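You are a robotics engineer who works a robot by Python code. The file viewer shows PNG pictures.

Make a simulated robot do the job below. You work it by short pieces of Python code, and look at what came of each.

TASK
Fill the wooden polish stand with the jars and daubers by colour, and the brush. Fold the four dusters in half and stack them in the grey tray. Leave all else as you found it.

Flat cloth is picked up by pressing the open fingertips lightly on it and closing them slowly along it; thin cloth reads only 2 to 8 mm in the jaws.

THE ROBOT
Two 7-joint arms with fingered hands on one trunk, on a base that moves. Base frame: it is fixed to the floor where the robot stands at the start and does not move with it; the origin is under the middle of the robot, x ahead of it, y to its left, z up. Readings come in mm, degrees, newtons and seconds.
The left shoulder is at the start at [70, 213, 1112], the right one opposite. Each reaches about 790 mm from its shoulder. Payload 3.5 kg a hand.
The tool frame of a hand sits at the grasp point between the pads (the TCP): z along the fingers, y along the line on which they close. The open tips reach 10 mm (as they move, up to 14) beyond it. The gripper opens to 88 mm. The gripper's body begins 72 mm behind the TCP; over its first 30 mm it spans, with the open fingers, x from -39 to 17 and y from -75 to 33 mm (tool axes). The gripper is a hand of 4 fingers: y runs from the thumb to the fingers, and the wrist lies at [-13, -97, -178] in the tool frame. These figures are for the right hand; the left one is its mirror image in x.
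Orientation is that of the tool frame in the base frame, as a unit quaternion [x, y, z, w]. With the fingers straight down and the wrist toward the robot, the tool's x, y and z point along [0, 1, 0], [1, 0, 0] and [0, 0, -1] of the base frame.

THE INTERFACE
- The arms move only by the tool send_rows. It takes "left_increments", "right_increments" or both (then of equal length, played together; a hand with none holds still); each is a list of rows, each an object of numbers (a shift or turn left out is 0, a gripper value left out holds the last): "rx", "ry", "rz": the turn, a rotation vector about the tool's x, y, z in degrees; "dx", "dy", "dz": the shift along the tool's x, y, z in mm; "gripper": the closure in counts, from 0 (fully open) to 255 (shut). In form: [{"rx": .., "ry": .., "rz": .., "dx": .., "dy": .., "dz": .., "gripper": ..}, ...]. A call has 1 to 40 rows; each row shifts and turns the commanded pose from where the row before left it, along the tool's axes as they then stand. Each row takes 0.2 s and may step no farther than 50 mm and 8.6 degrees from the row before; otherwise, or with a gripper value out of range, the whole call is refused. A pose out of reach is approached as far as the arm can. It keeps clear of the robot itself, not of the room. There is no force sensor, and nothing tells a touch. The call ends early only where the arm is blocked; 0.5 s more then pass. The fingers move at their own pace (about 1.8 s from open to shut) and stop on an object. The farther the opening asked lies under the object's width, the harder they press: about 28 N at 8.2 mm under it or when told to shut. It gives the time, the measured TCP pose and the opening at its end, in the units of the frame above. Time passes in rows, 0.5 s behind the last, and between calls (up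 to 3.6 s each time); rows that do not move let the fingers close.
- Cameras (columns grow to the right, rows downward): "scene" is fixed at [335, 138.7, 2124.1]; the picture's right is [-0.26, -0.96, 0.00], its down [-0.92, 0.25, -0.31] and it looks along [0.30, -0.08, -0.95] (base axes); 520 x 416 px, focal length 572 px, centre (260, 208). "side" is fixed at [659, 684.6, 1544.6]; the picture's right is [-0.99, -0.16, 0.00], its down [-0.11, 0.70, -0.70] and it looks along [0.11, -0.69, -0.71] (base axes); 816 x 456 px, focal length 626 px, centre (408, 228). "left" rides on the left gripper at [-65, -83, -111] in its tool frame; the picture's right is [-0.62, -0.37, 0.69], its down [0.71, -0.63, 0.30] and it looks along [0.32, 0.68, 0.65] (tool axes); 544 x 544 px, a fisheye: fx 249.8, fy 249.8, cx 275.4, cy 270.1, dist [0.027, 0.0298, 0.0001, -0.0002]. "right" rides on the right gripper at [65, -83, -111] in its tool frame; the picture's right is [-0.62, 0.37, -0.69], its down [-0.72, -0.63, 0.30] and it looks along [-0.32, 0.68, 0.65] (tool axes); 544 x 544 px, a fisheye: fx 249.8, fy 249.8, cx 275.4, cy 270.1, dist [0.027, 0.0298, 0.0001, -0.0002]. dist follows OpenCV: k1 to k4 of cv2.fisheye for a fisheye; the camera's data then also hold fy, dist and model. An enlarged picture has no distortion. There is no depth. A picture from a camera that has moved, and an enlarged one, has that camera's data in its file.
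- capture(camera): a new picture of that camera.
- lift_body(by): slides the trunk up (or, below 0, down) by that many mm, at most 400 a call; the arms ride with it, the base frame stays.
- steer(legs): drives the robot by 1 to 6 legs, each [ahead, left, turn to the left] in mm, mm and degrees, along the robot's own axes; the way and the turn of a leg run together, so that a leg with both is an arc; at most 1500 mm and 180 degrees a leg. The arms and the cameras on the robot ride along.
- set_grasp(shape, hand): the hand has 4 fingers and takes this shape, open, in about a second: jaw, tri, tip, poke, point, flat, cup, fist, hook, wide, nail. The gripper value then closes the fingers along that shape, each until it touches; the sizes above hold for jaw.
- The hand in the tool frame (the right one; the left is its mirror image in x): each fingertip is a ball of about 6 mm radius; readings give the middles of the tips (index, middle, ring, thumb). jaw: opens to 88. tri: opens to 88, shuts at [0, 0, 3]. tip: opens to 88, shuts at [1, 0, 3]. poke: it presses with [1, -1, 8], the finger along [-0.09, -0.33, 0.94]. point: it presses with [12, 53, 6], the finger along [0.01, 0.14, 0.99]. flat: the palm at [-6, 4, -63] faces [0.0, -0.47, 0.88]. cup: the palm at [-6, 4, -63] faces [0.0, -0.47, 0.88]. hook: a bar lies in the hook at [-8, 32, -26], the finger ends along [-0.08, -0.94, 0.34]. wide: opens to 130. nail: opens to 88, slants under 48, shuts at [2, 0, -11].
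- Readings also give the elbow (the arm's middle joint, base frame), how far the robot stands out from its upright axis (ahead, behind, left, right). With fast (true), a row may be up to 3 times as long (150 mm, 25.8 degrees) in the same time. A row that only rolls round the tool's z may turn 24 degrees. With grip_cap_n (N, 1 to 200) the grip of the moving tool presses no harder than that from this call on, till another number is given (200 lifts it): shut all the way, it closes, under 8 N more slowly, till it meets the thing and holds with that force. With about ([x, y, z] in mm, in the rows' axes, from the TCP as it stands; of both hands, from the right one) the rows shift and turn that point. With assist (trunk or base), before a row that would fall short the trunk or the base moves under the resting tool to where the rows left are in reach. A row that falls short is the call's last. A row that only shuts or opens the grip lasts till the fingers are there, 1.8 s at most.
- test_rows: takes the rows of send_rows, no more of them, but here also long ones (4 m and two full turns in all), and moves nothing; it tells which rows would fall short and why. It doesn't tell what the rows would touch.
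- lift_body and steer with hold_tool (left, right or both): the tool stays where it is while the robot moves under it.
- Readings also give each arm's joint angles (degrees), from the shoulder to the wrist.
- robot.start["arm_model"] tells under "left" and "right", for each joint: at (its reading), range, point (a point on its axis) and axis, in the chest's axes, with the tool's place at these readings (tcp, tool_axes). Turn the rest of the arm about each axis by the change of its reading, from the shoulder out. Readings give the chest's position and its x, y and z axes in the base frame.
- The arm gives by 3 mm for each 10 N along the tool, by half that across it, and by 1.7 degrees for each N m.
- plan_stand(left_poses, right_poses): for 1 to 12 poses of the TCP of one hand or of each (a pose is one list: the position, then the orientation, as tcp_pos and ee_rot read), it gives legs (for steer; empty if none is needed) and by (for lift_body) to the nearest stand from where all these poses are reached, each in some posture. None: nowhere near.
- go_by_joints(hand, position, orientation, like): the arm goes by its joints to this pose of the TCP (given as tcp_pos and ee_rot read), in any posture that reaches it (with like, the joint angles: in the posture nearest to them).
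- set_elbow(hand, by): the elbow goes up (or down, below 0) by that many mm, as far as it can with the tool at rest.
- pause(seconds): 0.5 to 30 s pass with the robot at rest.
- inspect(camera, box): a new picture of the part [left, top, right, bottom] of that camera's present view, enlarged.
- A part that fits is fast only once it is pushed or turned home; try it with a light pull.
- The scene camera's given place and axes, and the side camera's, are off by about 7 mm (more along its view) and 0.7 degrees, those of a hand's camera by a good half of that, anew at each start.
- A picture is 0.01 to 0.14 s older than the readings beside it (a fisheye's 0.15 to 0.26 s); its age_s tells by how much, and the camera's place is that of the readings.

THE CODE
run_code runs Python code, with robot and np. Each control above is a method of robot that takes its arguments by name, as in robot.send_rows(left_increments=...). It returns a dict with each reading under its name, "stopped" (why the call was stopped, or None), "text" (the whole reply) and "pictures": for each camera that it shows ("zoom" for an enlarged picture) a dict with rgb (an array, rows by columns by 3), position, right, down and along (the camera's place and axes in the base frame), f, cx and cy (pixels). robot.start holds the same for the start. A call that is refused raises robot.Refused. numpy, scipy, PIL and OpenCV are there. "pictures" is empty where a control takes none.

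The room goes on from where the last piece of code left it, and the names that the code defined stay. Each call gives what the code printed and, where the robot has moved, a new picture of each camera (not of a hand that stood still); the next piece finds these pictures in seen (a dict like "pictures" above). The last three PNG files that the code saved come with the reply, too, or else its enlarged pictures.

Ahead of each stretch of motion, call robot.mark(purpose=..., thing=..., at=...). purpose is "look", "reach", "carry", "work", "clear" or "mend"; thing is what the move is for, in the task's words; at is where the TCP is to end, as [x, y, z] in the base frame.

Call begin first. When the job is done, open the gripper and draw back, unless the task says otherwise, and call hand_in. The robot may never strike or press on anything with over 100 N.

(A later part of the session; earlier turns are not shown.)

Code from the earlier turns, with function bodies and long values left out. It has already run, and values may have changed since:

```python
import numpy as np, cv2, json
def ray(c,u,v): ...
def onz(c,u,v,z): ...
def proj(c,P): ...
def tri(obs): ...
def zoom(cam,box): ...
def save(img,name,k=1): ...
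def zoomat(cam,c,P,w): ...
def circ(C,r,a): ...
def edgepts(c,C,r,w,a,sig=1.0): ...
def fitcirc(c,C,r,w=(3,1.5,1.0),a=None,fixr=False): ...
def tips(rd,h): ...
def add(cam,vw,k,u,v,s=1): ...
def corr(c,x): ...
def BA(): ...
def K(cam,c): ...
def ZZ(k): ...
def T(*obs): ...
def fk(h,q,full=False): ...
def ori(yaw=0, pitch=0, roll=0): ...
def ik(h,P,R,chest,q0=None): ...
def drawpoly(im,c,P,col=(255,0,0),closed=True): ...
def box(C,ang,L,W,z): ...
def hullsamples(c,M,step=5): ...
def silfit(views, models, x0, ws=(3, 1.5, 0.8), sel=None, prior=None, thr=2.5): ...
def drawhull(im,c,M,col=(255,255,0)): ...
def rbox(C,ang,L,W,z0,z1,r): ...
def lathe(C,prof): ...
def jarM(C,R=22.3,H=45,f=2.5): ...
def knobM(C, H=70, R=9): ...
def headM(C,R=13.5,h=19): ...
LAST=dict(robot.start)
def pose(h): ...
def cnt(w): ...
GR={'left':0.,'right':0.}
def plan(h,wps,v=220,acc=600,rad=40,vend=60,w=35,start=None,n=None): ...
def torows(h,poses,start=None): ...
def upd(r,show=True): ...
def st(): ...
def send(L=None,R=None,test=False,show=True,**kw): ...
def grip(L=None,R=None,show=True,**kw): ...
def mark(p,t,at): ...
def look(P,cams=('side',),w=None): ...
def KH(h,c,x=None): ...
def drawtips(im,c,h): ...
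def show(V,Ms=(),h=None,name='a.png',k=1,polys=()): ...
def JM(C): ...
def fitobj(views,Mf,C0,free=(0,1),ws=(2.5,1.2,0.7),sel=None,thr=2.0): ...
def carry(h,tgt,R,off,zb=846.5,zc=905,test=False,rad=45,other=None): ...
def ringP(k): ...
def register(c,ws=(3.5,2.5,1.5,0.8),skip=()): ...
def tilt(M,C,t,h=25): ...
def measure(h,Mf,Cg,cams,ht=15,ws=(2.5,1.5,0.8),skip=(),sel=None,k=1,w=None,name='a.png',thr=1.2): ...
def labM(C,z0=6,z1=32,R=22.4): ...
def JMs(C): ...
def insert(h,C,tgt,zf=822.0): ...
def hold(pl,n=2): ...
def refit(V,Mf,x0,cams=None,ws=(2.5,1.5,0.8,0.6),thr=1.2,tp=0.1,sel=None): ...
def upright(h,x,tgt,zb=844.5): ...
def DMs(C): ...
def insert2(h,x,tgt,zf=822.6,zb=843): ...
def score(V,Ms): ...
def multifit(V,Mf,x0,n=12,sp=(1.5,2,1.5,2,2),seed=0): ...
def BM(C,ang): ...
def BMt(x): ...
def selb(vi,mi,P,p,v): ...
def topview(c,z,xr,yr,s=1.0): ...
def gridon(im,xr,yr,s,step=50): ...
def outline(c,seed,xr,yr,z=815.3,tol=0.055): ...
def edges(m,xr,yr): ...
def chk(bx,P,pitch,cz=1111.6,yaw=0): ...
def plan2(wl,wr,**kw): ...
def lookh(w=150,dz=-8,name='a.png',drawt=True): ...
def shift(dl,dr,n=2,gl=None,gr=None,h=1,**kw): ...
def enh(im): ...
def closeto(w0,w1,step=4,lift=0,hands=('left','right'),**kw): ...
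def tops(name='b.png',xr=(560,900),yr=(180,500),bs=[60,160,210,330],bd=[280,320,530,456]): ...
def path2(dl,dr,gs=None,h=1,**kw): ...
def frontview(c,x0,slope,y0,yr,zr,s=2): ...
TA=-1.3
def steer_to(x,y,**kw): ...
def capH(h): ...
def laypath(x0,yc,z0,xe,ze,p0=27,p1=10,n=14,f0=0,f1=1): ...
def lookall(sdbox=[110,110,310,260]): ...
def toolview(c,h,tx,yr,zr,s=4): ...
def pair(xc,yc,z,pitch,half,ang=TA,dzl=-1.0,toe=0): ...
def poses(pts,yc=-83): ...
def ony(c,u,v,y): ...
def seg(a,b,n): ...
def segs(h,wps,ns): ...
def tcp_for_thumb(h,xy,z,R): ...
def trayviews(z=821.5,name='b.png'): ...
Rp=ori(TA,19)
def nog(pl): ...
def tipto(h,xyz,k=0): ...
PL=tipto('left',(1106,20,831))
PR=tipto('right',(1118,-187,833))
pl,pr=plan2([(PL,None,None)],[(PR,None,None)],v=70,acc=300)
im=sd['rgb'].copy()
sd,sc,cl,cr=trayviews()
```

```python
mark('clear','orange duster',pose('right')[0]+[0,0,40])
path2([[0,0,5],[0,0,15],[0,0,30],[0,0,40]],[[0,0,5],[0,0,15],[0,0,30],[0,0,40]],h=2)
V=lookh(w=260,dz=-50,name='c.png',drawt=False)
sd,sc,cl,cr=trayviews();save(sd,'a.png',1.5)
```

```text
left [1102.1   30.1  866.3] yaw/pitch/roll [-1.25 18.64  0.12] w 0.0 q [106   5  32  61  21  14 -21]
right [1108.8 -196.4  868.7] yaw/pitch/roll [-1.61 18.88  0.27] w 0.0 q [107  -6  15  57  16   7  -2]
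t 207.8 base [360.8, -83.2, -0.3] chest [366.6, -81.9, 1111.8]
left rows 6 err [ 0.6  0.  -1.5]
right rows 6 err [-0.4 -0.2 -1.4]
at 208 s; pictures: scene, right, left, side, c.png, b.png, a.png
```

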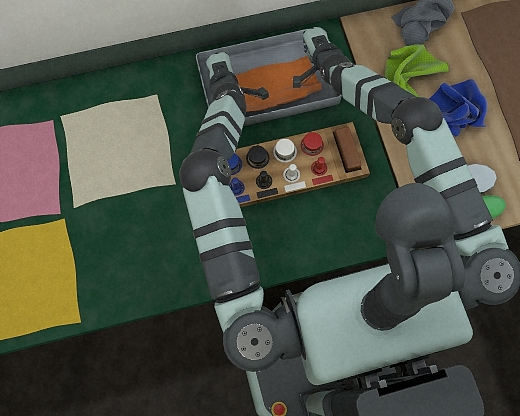

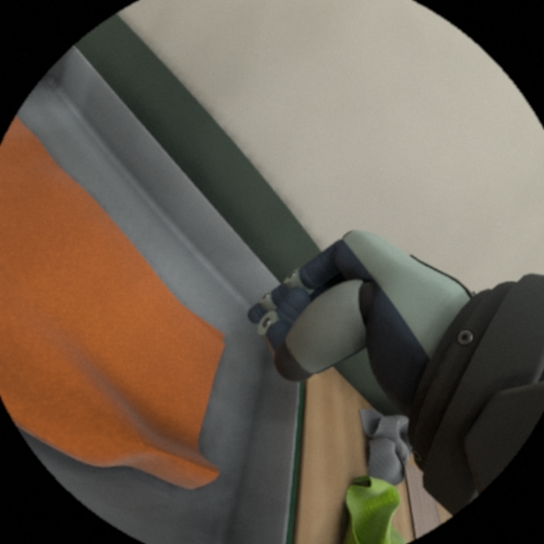

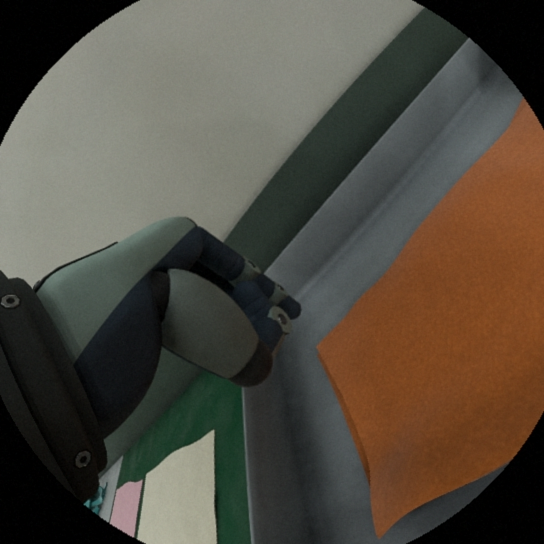

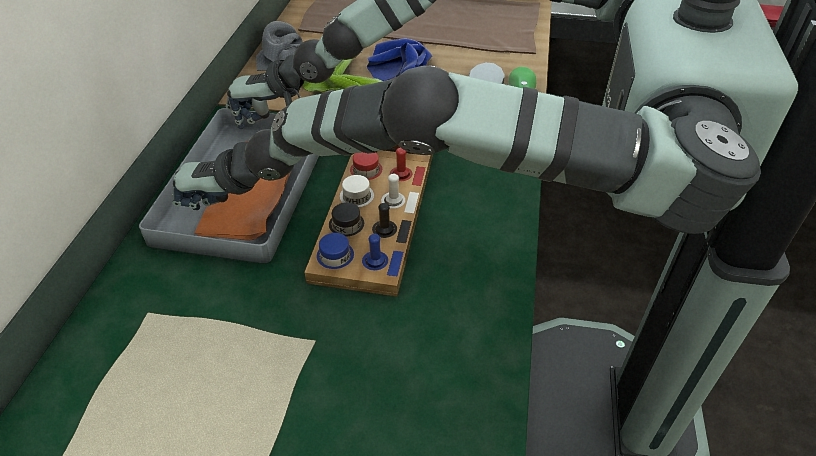

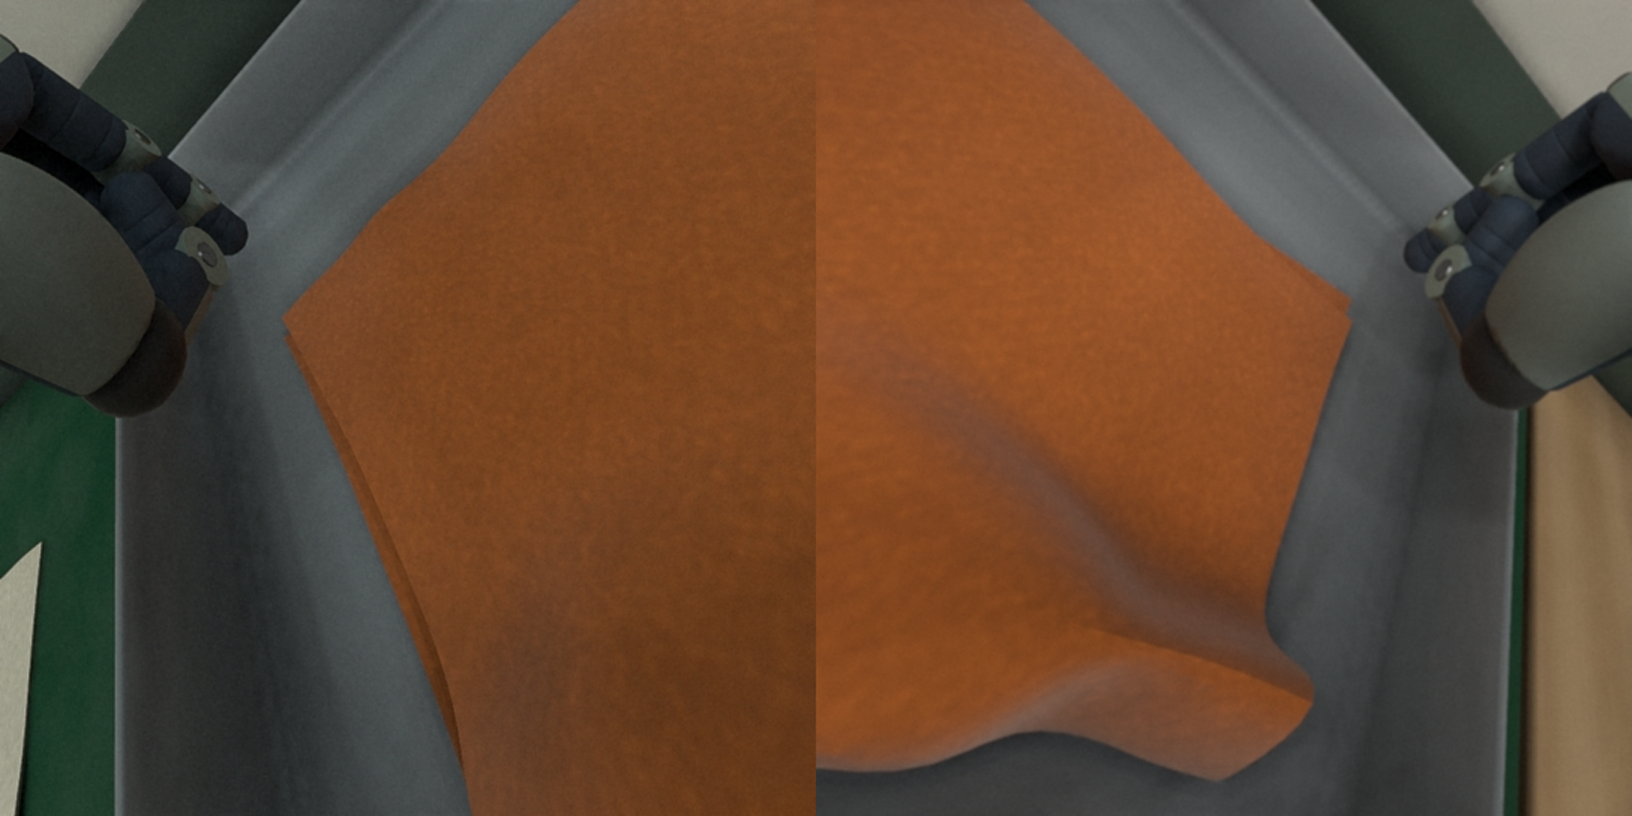

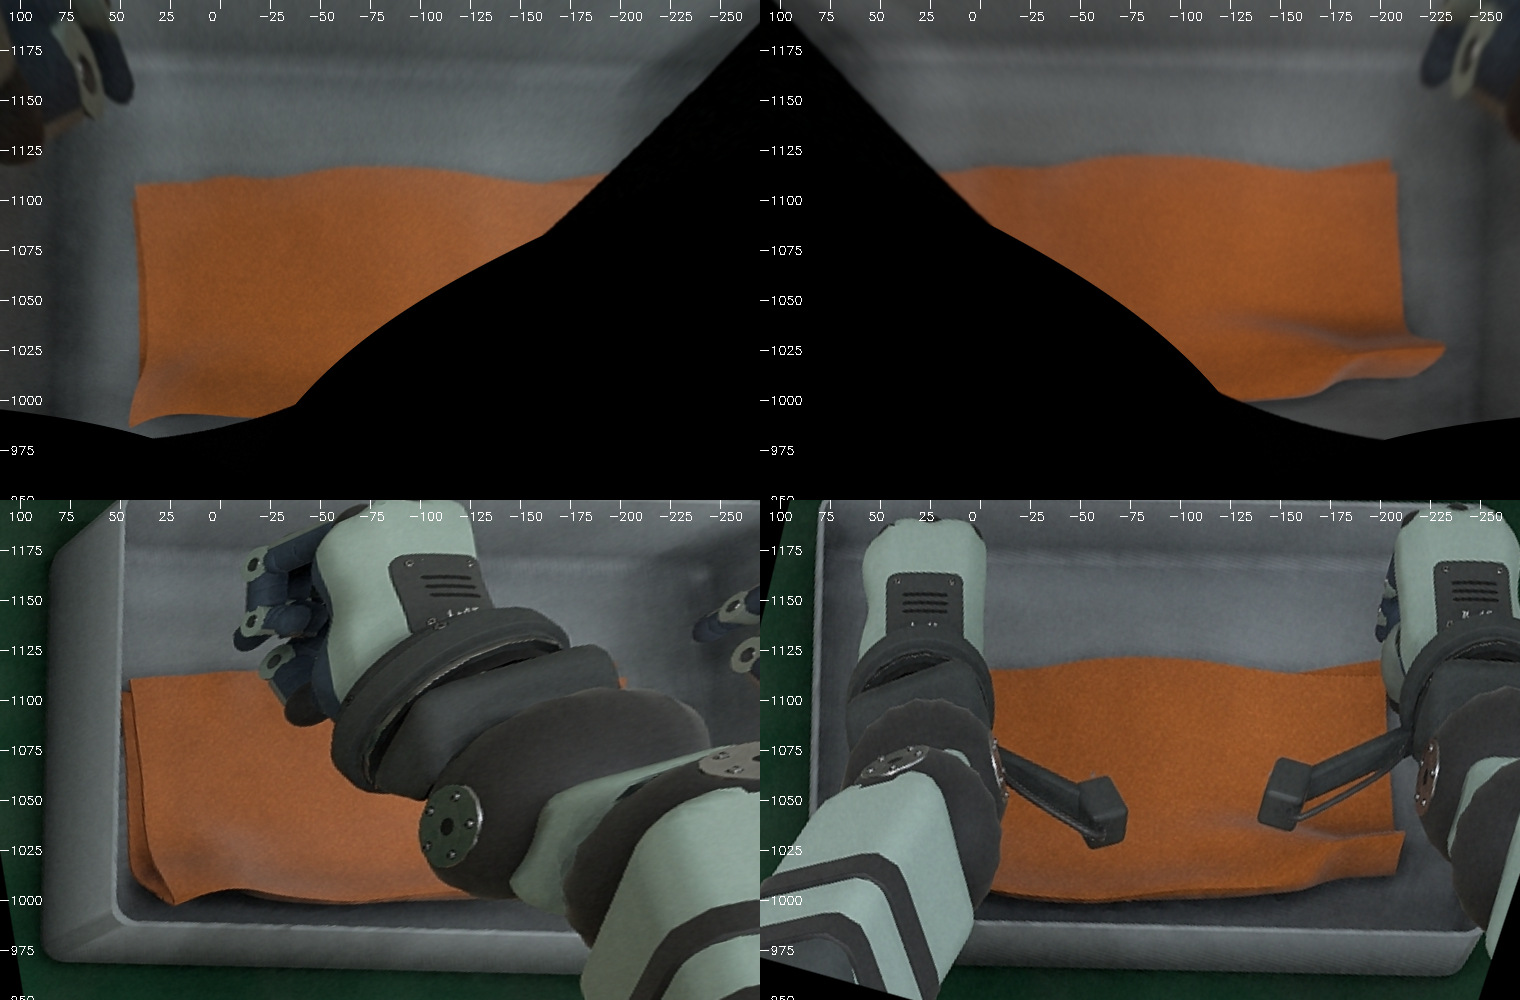

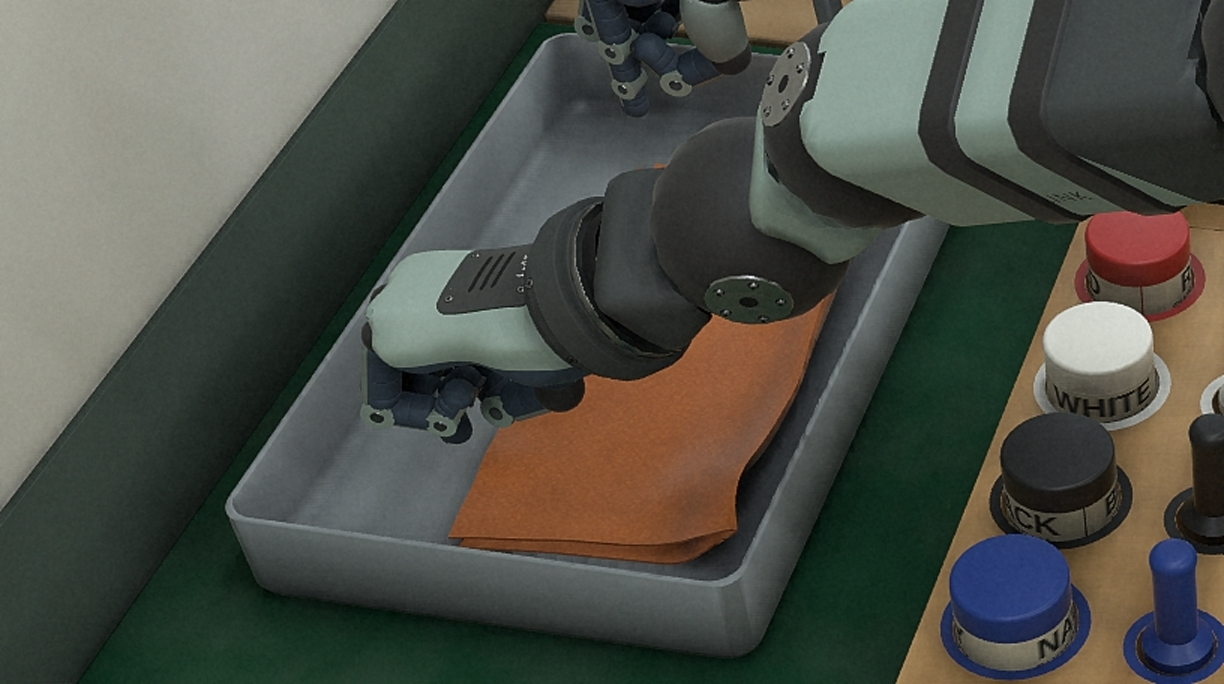

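```python
sc=K('scene',zoom('scene',[270,55,345,115]));save(sc,'a.png',2)
zr=KH('right',zoom('right',[60,370,250,540]));save(zr,'b.png',1.8)
print(sc['rgb'].shape,zr['rgb'].shape)
```

```text
(416, 520, 3) (544, 544, 3)
at 208 s; pictures: a.png, b.png
```

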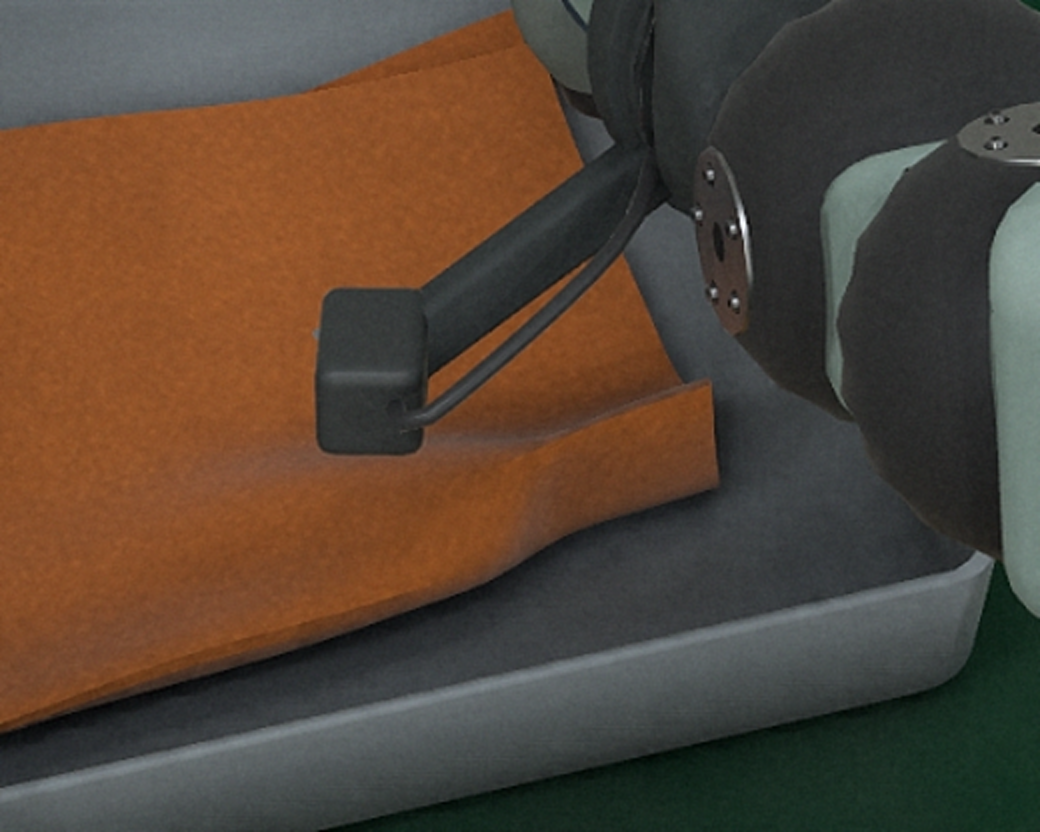

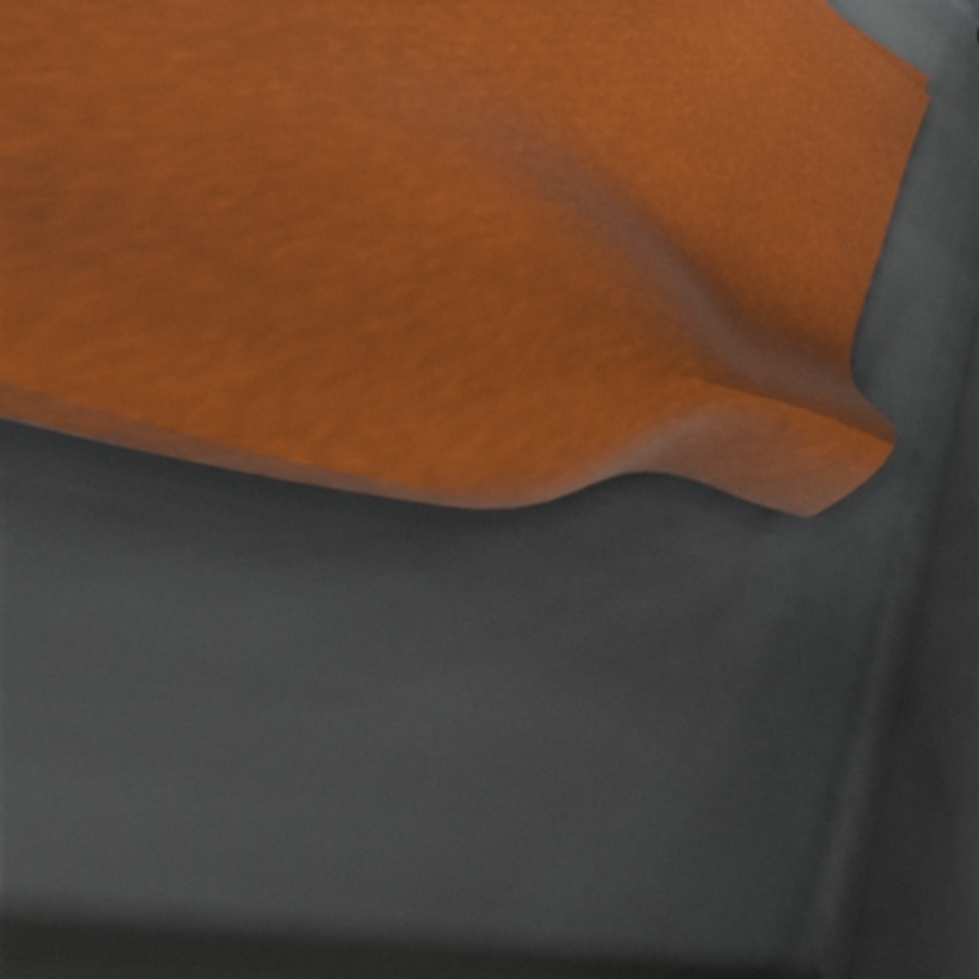

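```python
print(tri([(sc,711/2,381/2),(zr,896/1.8,443/1.8)]))
print(tri([(sc,718/2,487/2),(zr,808/1.8,517/1.8)]))
print(tri([(sc,560/2,436/2),(zr,700/1.8,379/1.8)]))
print(tri([(sc,565/2,537/2),(zr,640/1.8,473/1.8)]))
print(tri([(sc,485/2,582/2),(zr,490/1.8,508/1.8)]))
print(tri([(sc,524/2,42/2),(zr,931/1.8,96/1.8)]))
```

```text
(array([1016.01, -203.23,  857.34]), [1.2, 1.2])
(array([1008.23, -205.36,  833.94]), [2.5, 2.5])
(array([1018.6 , -175.47,  841.88]), [1.6, 1.6])
(array([1008.37, -177.02,  826.7 ]), [1.7, 1.7])
(array([1001.47, -159.72,  829.36]), [1.7, 1.7])
(array([1101.12, -197.46,  837.6 ]), [2.4, 2.4])
at 208 s; pictures: none, as the robot has not moved
```

```python
mark('work','orange duster',[1052,-197,840])
upd(robot.set_grasp(shape='jaw',hand='right'),False);upd(robot.set_grasp(shape='jaw',hand='left'));GR['left']=GR['right']=0.
print(LAST['left_fingertips'],LAST['right_fingertips'])
Rs=ori(TA,7)
t=Rs.apply(np.array([0,-50,1.]))
wp=[(np.array([1048,-197,840])-t,Rs,None),(np.array([1020,-197,836])-t,Rs,None),(np.array([1000,-197,833.5])-t,Rs,None),(np.array([1002,-197,875])-t,Rs,None)]
print([w[0] for w in wp])
pr=plan('right',wp,v=70,acc=300,rad=[8,8,3,3],w=30)
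send(R=hold(pr,1))
sd,sc,cl,cr=trayviews();save(sd,'a.png',1.5)
V=lookh(w=300,dz=-55,name='c.png',drawt=False)
```

```text
left [1102.1   30.2  866.3] yaw/pitch/roll [-1.25 18.64  0.12] w 80.6 q [106   5  32  61  21  14 -21]
right [1108.8 -196.4  868.8] yaw/pitch/roll [-1.61 18.88  0.27] w 87.9 q [107  -6  15  57  16   7  -2]
t 209.6 base [360.8, -83.2, -0.3] chest [366.6, -81.9, 1111.8]
[[-3.4, 46.7, 2.9], [10.1, 43.8, 3.6], [23.3, 41.4, 2.5], [0.5, -47.2, 1.6]] [[5.6, 48.5, 0.9], [-9.3, 50.8, 2.6], [-22.9, 49.9, 0.3], [0.0, -50.6, 0.4]]
[array([1097.49, -198.12,  847.09]), array([1069.49, -198.12,  843.09]), array([1049.49, -198.12,  840.59]), array([1051.49, -198.12,  882.09])]
left [1102.5   30.3  866.3] yaw/pitch/roll [-1.25 18.64  0.12] w 82.4 q [106   5  32  61  21  13 -21]
right [1051.4 -198.3  881.8] yaw/pitch/roll [-0.98  7.29  0.06] w 87.9 q [118  -3  17  72  18  -1  -2]
t 212.3 base [360.8, -83.2, -0.3] chest [366.6, -81.9, 1111.8]
right rows 11 err [-0.09 -0.18 -0.29]
at 212 s; pictures: scene, right, left, side, b.png, a.png, c.png
```

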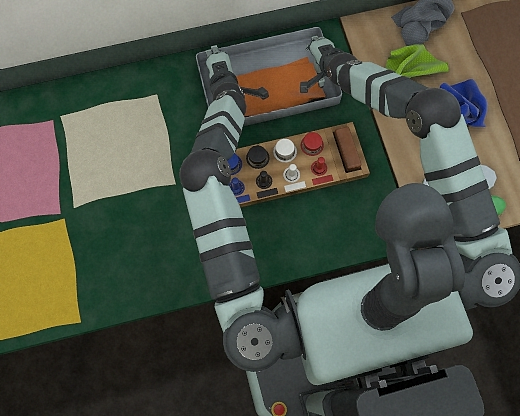

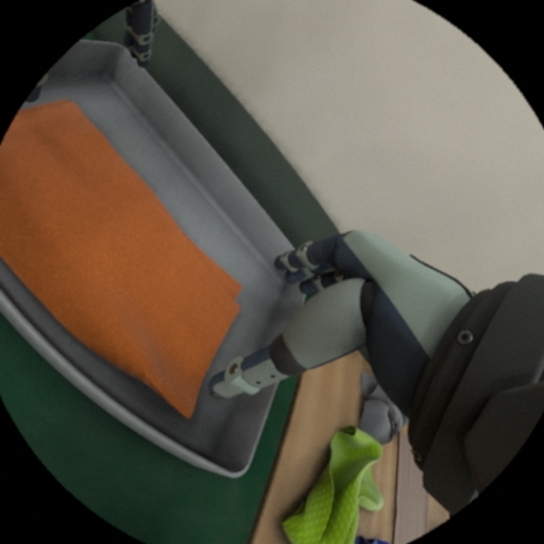

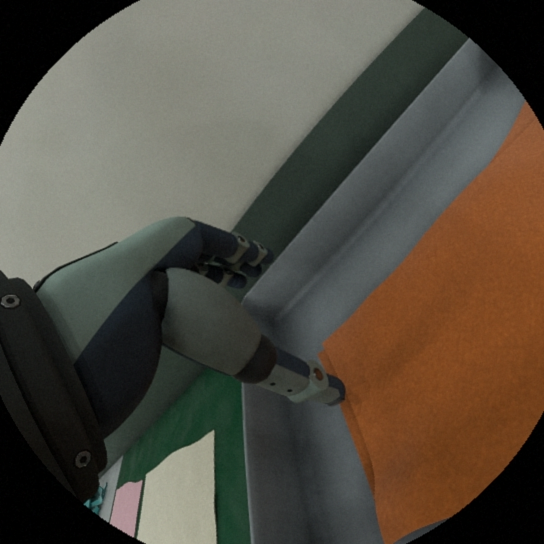

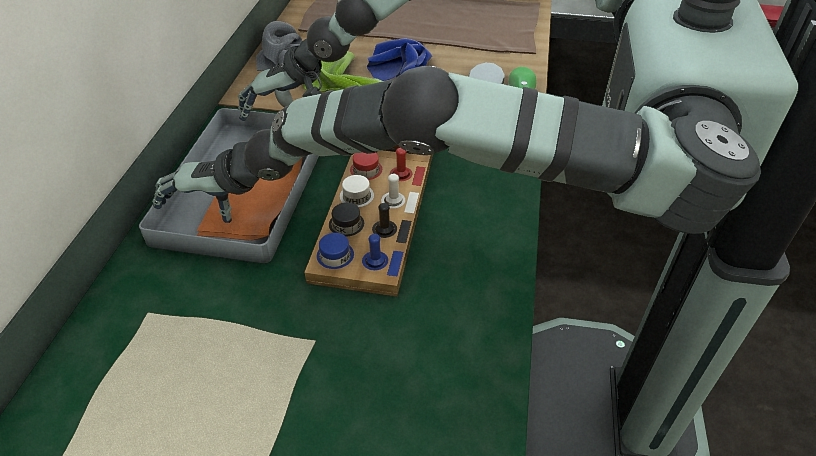

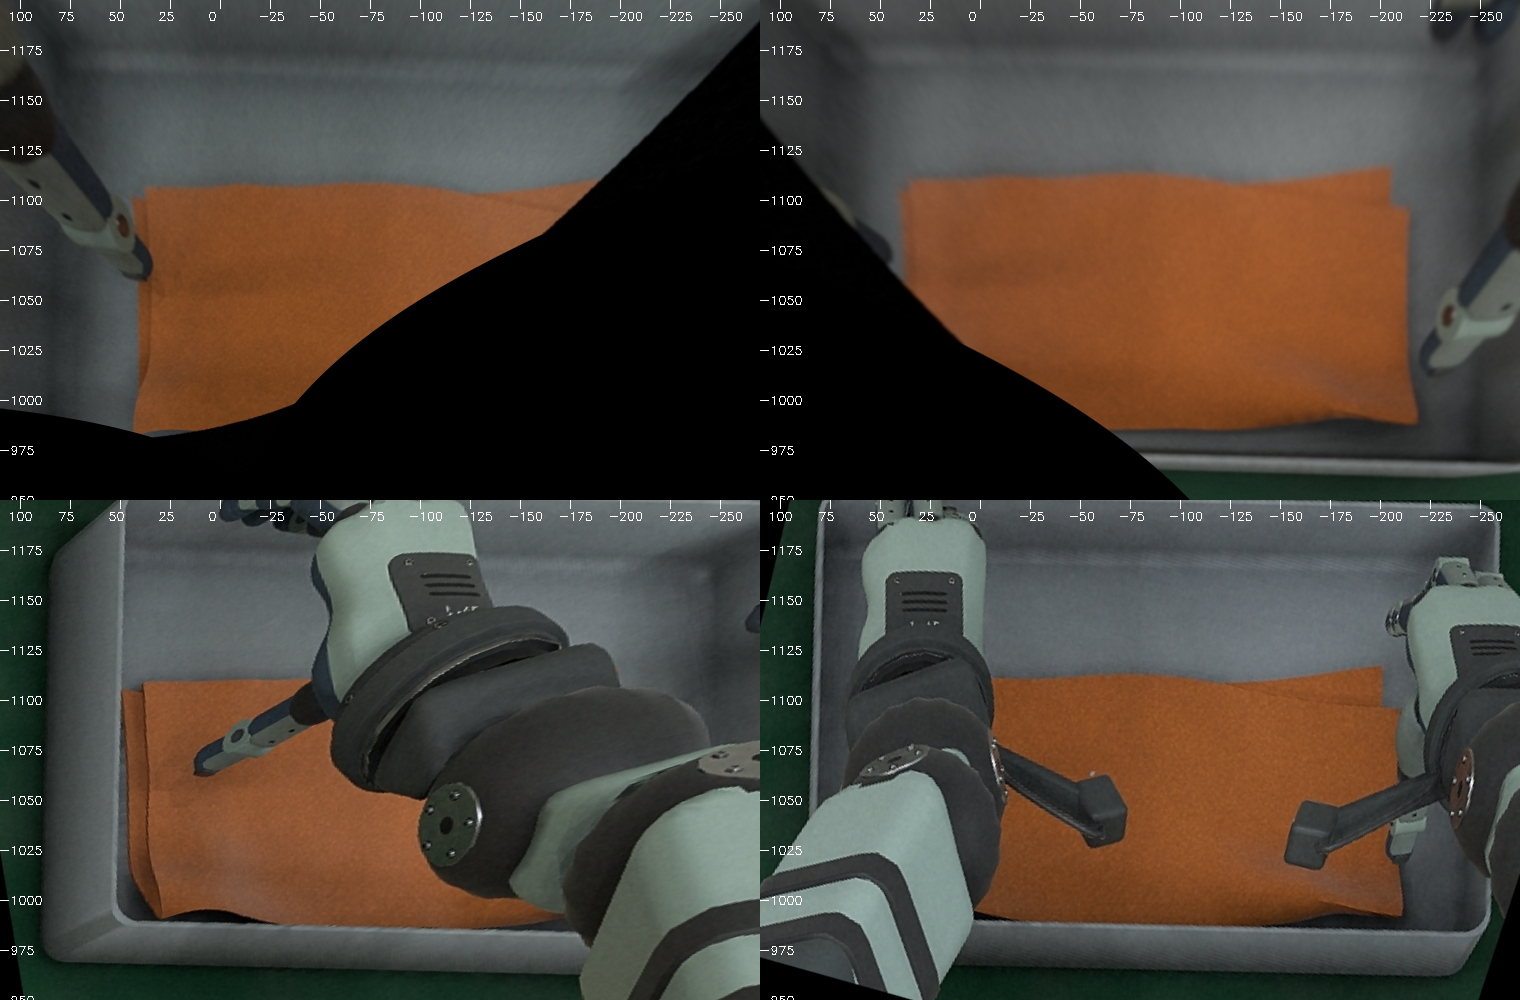

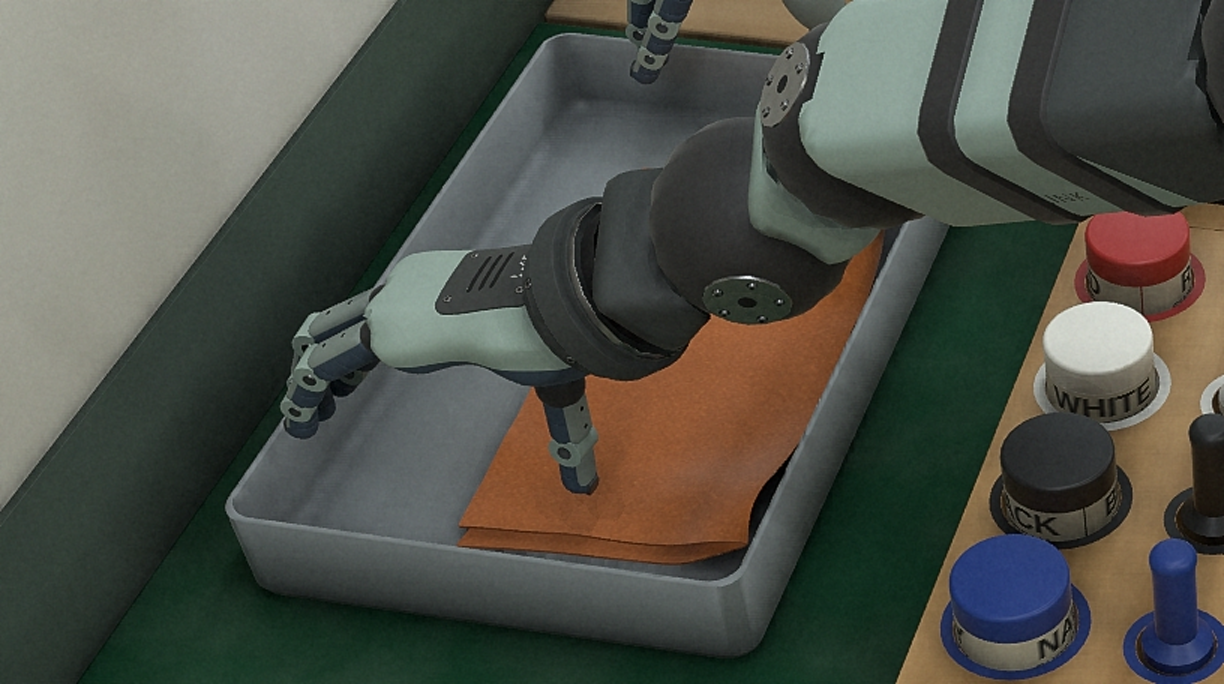

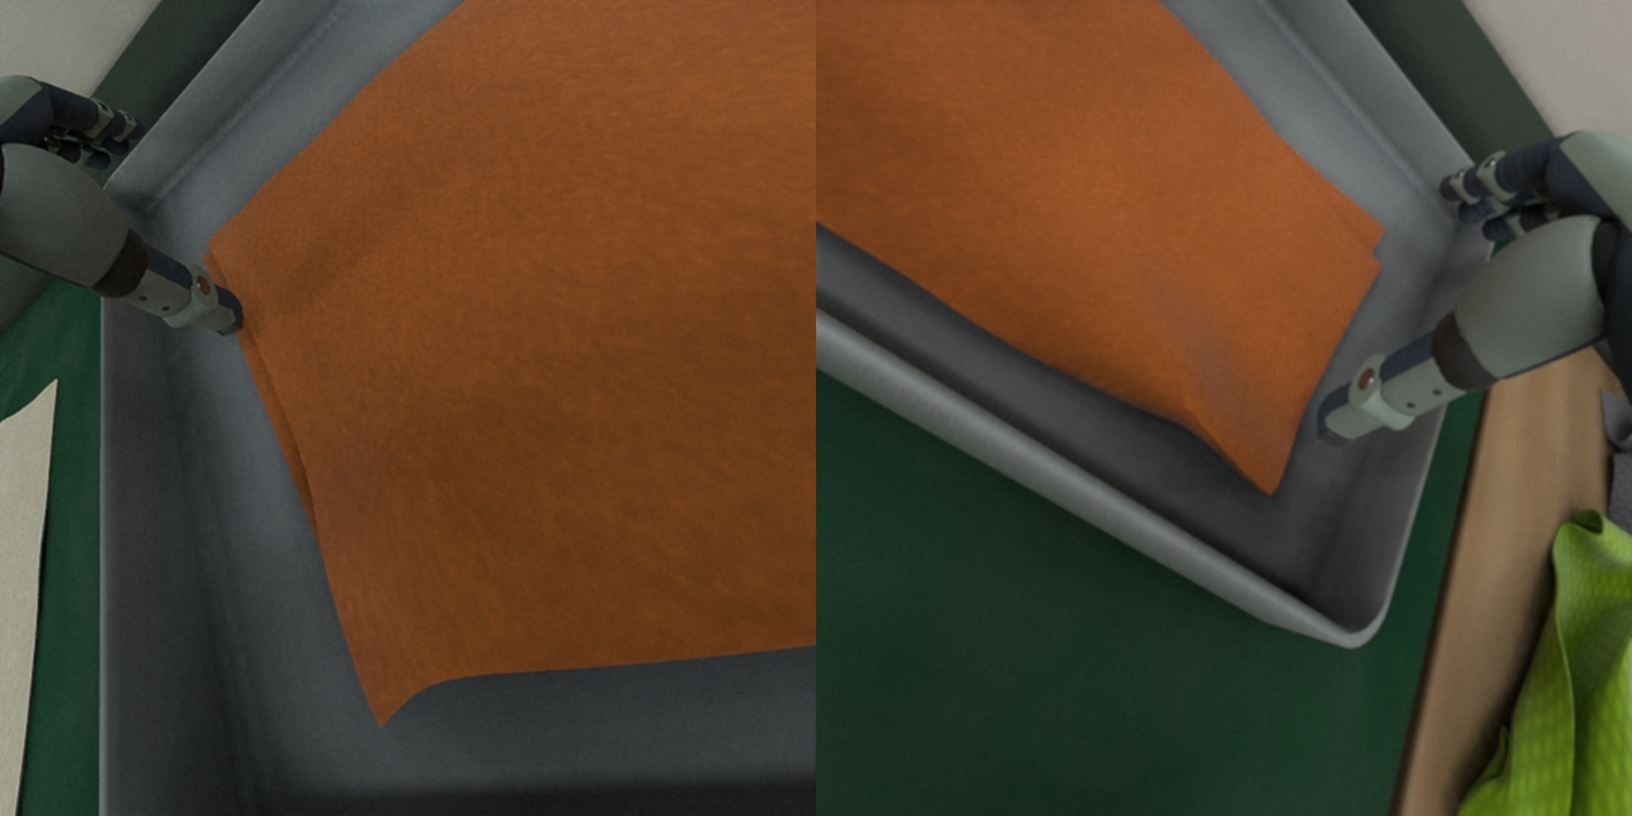

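```python
xr=(840,1150);yr=(170,490)
sc=K('scene',zoom('scene',[45,85,190,215]));sd=K('side',zoom('side',[40,290,340,456]))
save(np.hstack([gridon(topview(c,817,xr,yr,2.3),xr,yr,2.3,25) for c in [sc,sd]]),'b.png',1)
```

```text
at 212 s; pictures: b.png
```

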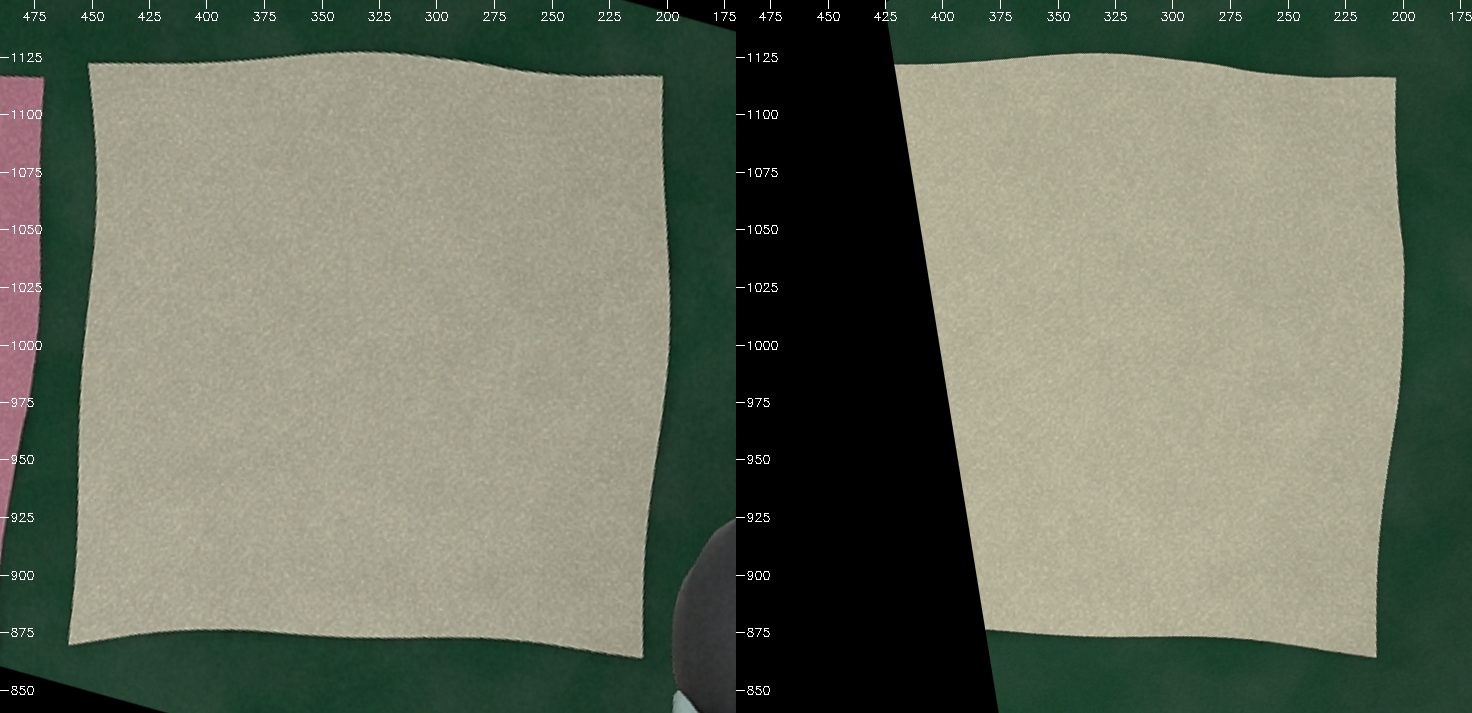

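```python
bx,by,bh=LAST['robot x, y, heading']
Rc=ori(-1.7,0.7)
wl=[(pose('left')[0]+[-12,-2,30],ori(-1.4,14),70),((1002,by+98.5,892),Rc,48)]
wr=[(pose('right')[0]+[-8,2,10],None,80),((996.5,by-98.5,892),Rc,48)]
pl,pr=plan2(wl,wr,v=160,acc=500,rad=25,w=30)
mark('reach','cream duster',[996.5,229,828])
send(pl,pr)
steer_to(361,327.5)
V=lookh(w=330,dz=-75,name='c.png',drawt=False)
```

```text
left [1001.5   14.9  891.8] yaw/pitch/roll [-1.46  0.81 -0.31] w 48.1 q [120   8  37  81  34   1 -14]
right [ 997.  -181.5  892.5] yaw/pitch/roll [-1.78  0.57 -0.07] w 42.6 q [125  -3  22  83  23  -4   1]
t 214.0 base [360.8, -83.2, -0.3] chest [366.2, -81.8, 1112.5]
left rows 6 err [-0.5 -0.4 -0.2]
right rows 6 err [0.5 0.2 0.5]
left [1005.6  421.3  891.3] yaw/pitch/roll [-2.1   0.82 -0.31] w 49.1 q [120   8  37  81  34   1 -14]
right [999.1 224.8 892.3] yaw/pitch/roll [-2.27  0.65 -0.31] w 47.3 q [125  -3  22  82  24  -4   1]
t 217.0 base [365.0, 329.1, -1.0] chest [369.3, 329.8, 1112.5]
at 217 s; pictures: scene, right, left, side, c.png
```

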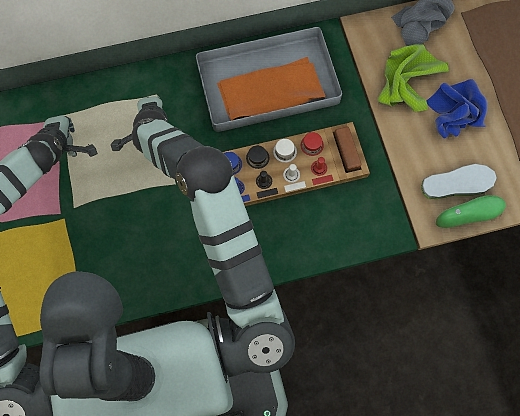

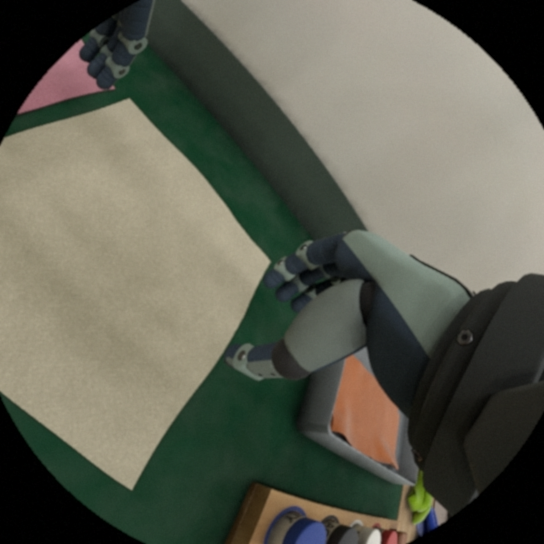

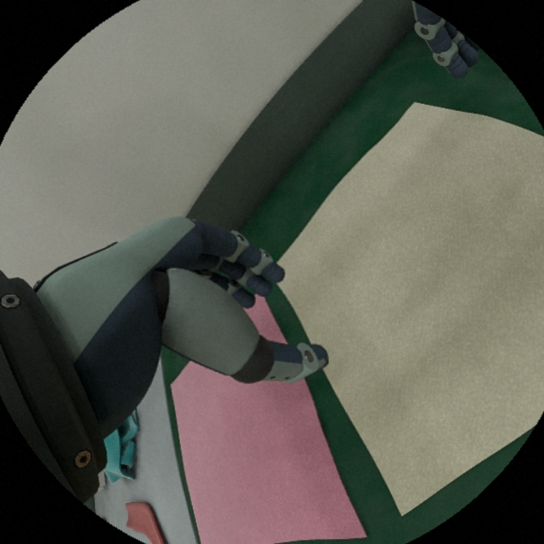

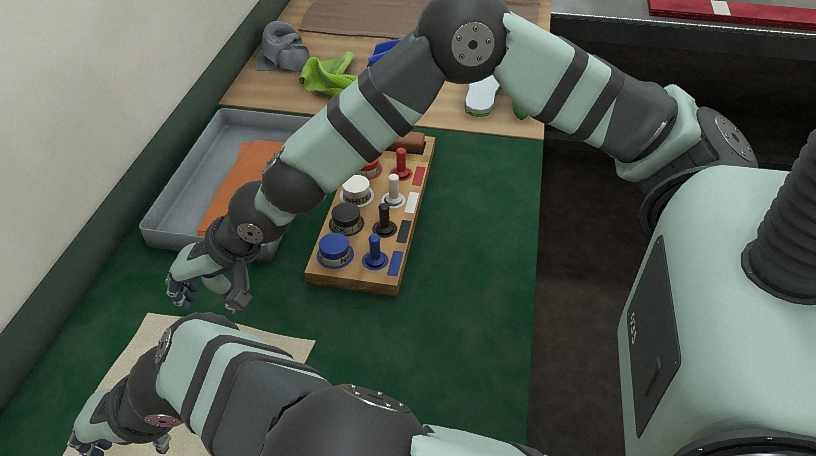

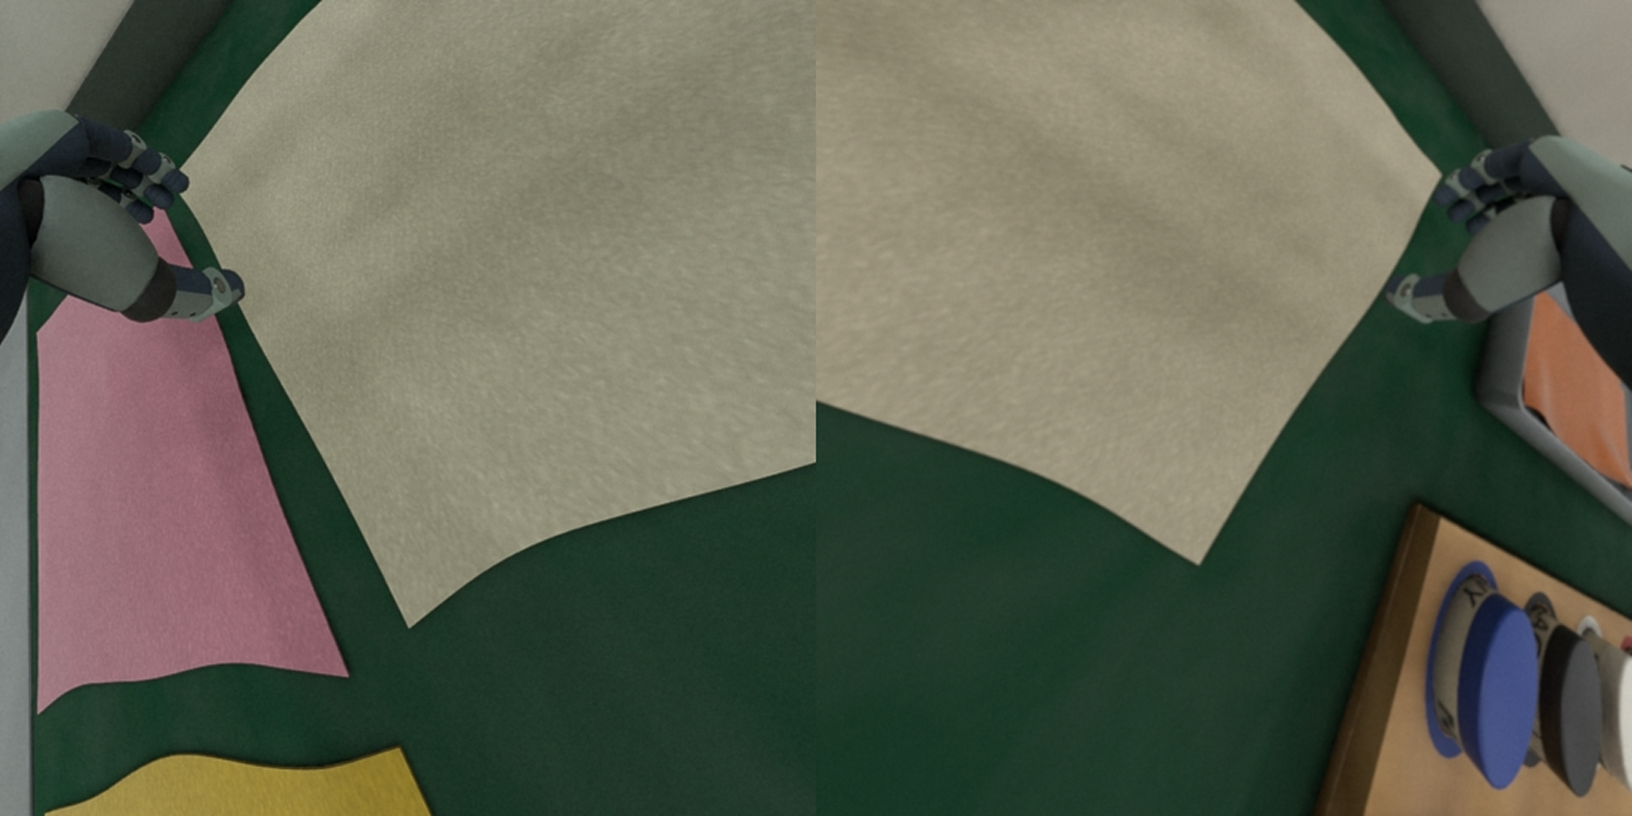

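```python
cl,cr=capH('left'),capH('right')
xr=(830,1170);yr=(170,770)
save(gridon(topview(cl,817,xr,yr,2),xr,yr,2,25),'a.png',1)
for c in (cl,cr):
    try: edges(outline(c,(1000,330),(830,1170),(170,490),z=817,tol=0.05),(830,1170),(170,490))
    except Exception as e: print(e)
PL=np.array([1002,426,825.8]);PR=np.array([996.5,229,827.6])
pl,pr=plan2([(PL+[0,0,14],Rc,48),(PL,Rc,48)],[(PR+[0,0,14],Rc,48),(PR,Rc,48)],v=90,acc=250,rad=8)
send(hold(pl,1),hold(pr,1))
print(tips(LAST,'left'),tips(LAST,'right'))
V=lookh(w=170,name='c.png')
sc=K('scene',zoom('scene',[45,85,190,215]));xr=(840,1150);yr=(170,490)
im=sc['rgb'].copy();drawtips(im,sc,'left');drawtips(im,sc,'right');save(im,'b.png',2)
```

```text
centre 1010.5 340.5 area 52603
  y 221 x 973 1115 mid 1044.0
  y 276 x 943 1120 mid 1031.5
  y 330 x 900 1125 mid 1012.5
  y 384 x 874 1122 mid 998.0
  y 439 x 871 1097 mid 984.0
  at mid x: y 200 445
 centre 1013.4 311.9 area 54551
  y 217 x 866 1121 mid 993.5
  y 270 x 873 1124 mid 998.5
  y 323 x 889 1130 mid 1009.5
  y 376 x 937 1127 mid 1032.0
  y 429 x 971 1124 mid 1047.5
  at mid x: y 195 450
left [1002.4  425.2  827.4] yaw/pitch/roll [-1.62  0.97  0.18] w 48.9 q [112   7  34  79  31   7 -14]
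right [996.3 228.5 829. ] yaw/pitch/roll [-1.78  0.65  0.17] w 47.1 q [116  -4  21  80  22   2   1]
t 218.6 base [365.0, 329.2, -1.0] chest [368.6, 329.1, 1112.7]
left rows 7 err [ 0.4 -0.8  1.6]
right rows 7 err [-0.2 -0.5  1.4]
[[1032.3   419.66  824.99]
 [1032.4   433.66  824.63]
 [1034.31  446.5   828.1 ]
 [ 971.87  426.07  823.48]] [[1026.89  233.16  826.46]
 [1026.44  218.87  826.62]
 [1025.77  204.77  829.47]
 [ 965.97  230.15  825.96]]
at 219 s; pictures: scene, right, left, side, a.png, c.png, b.png
```

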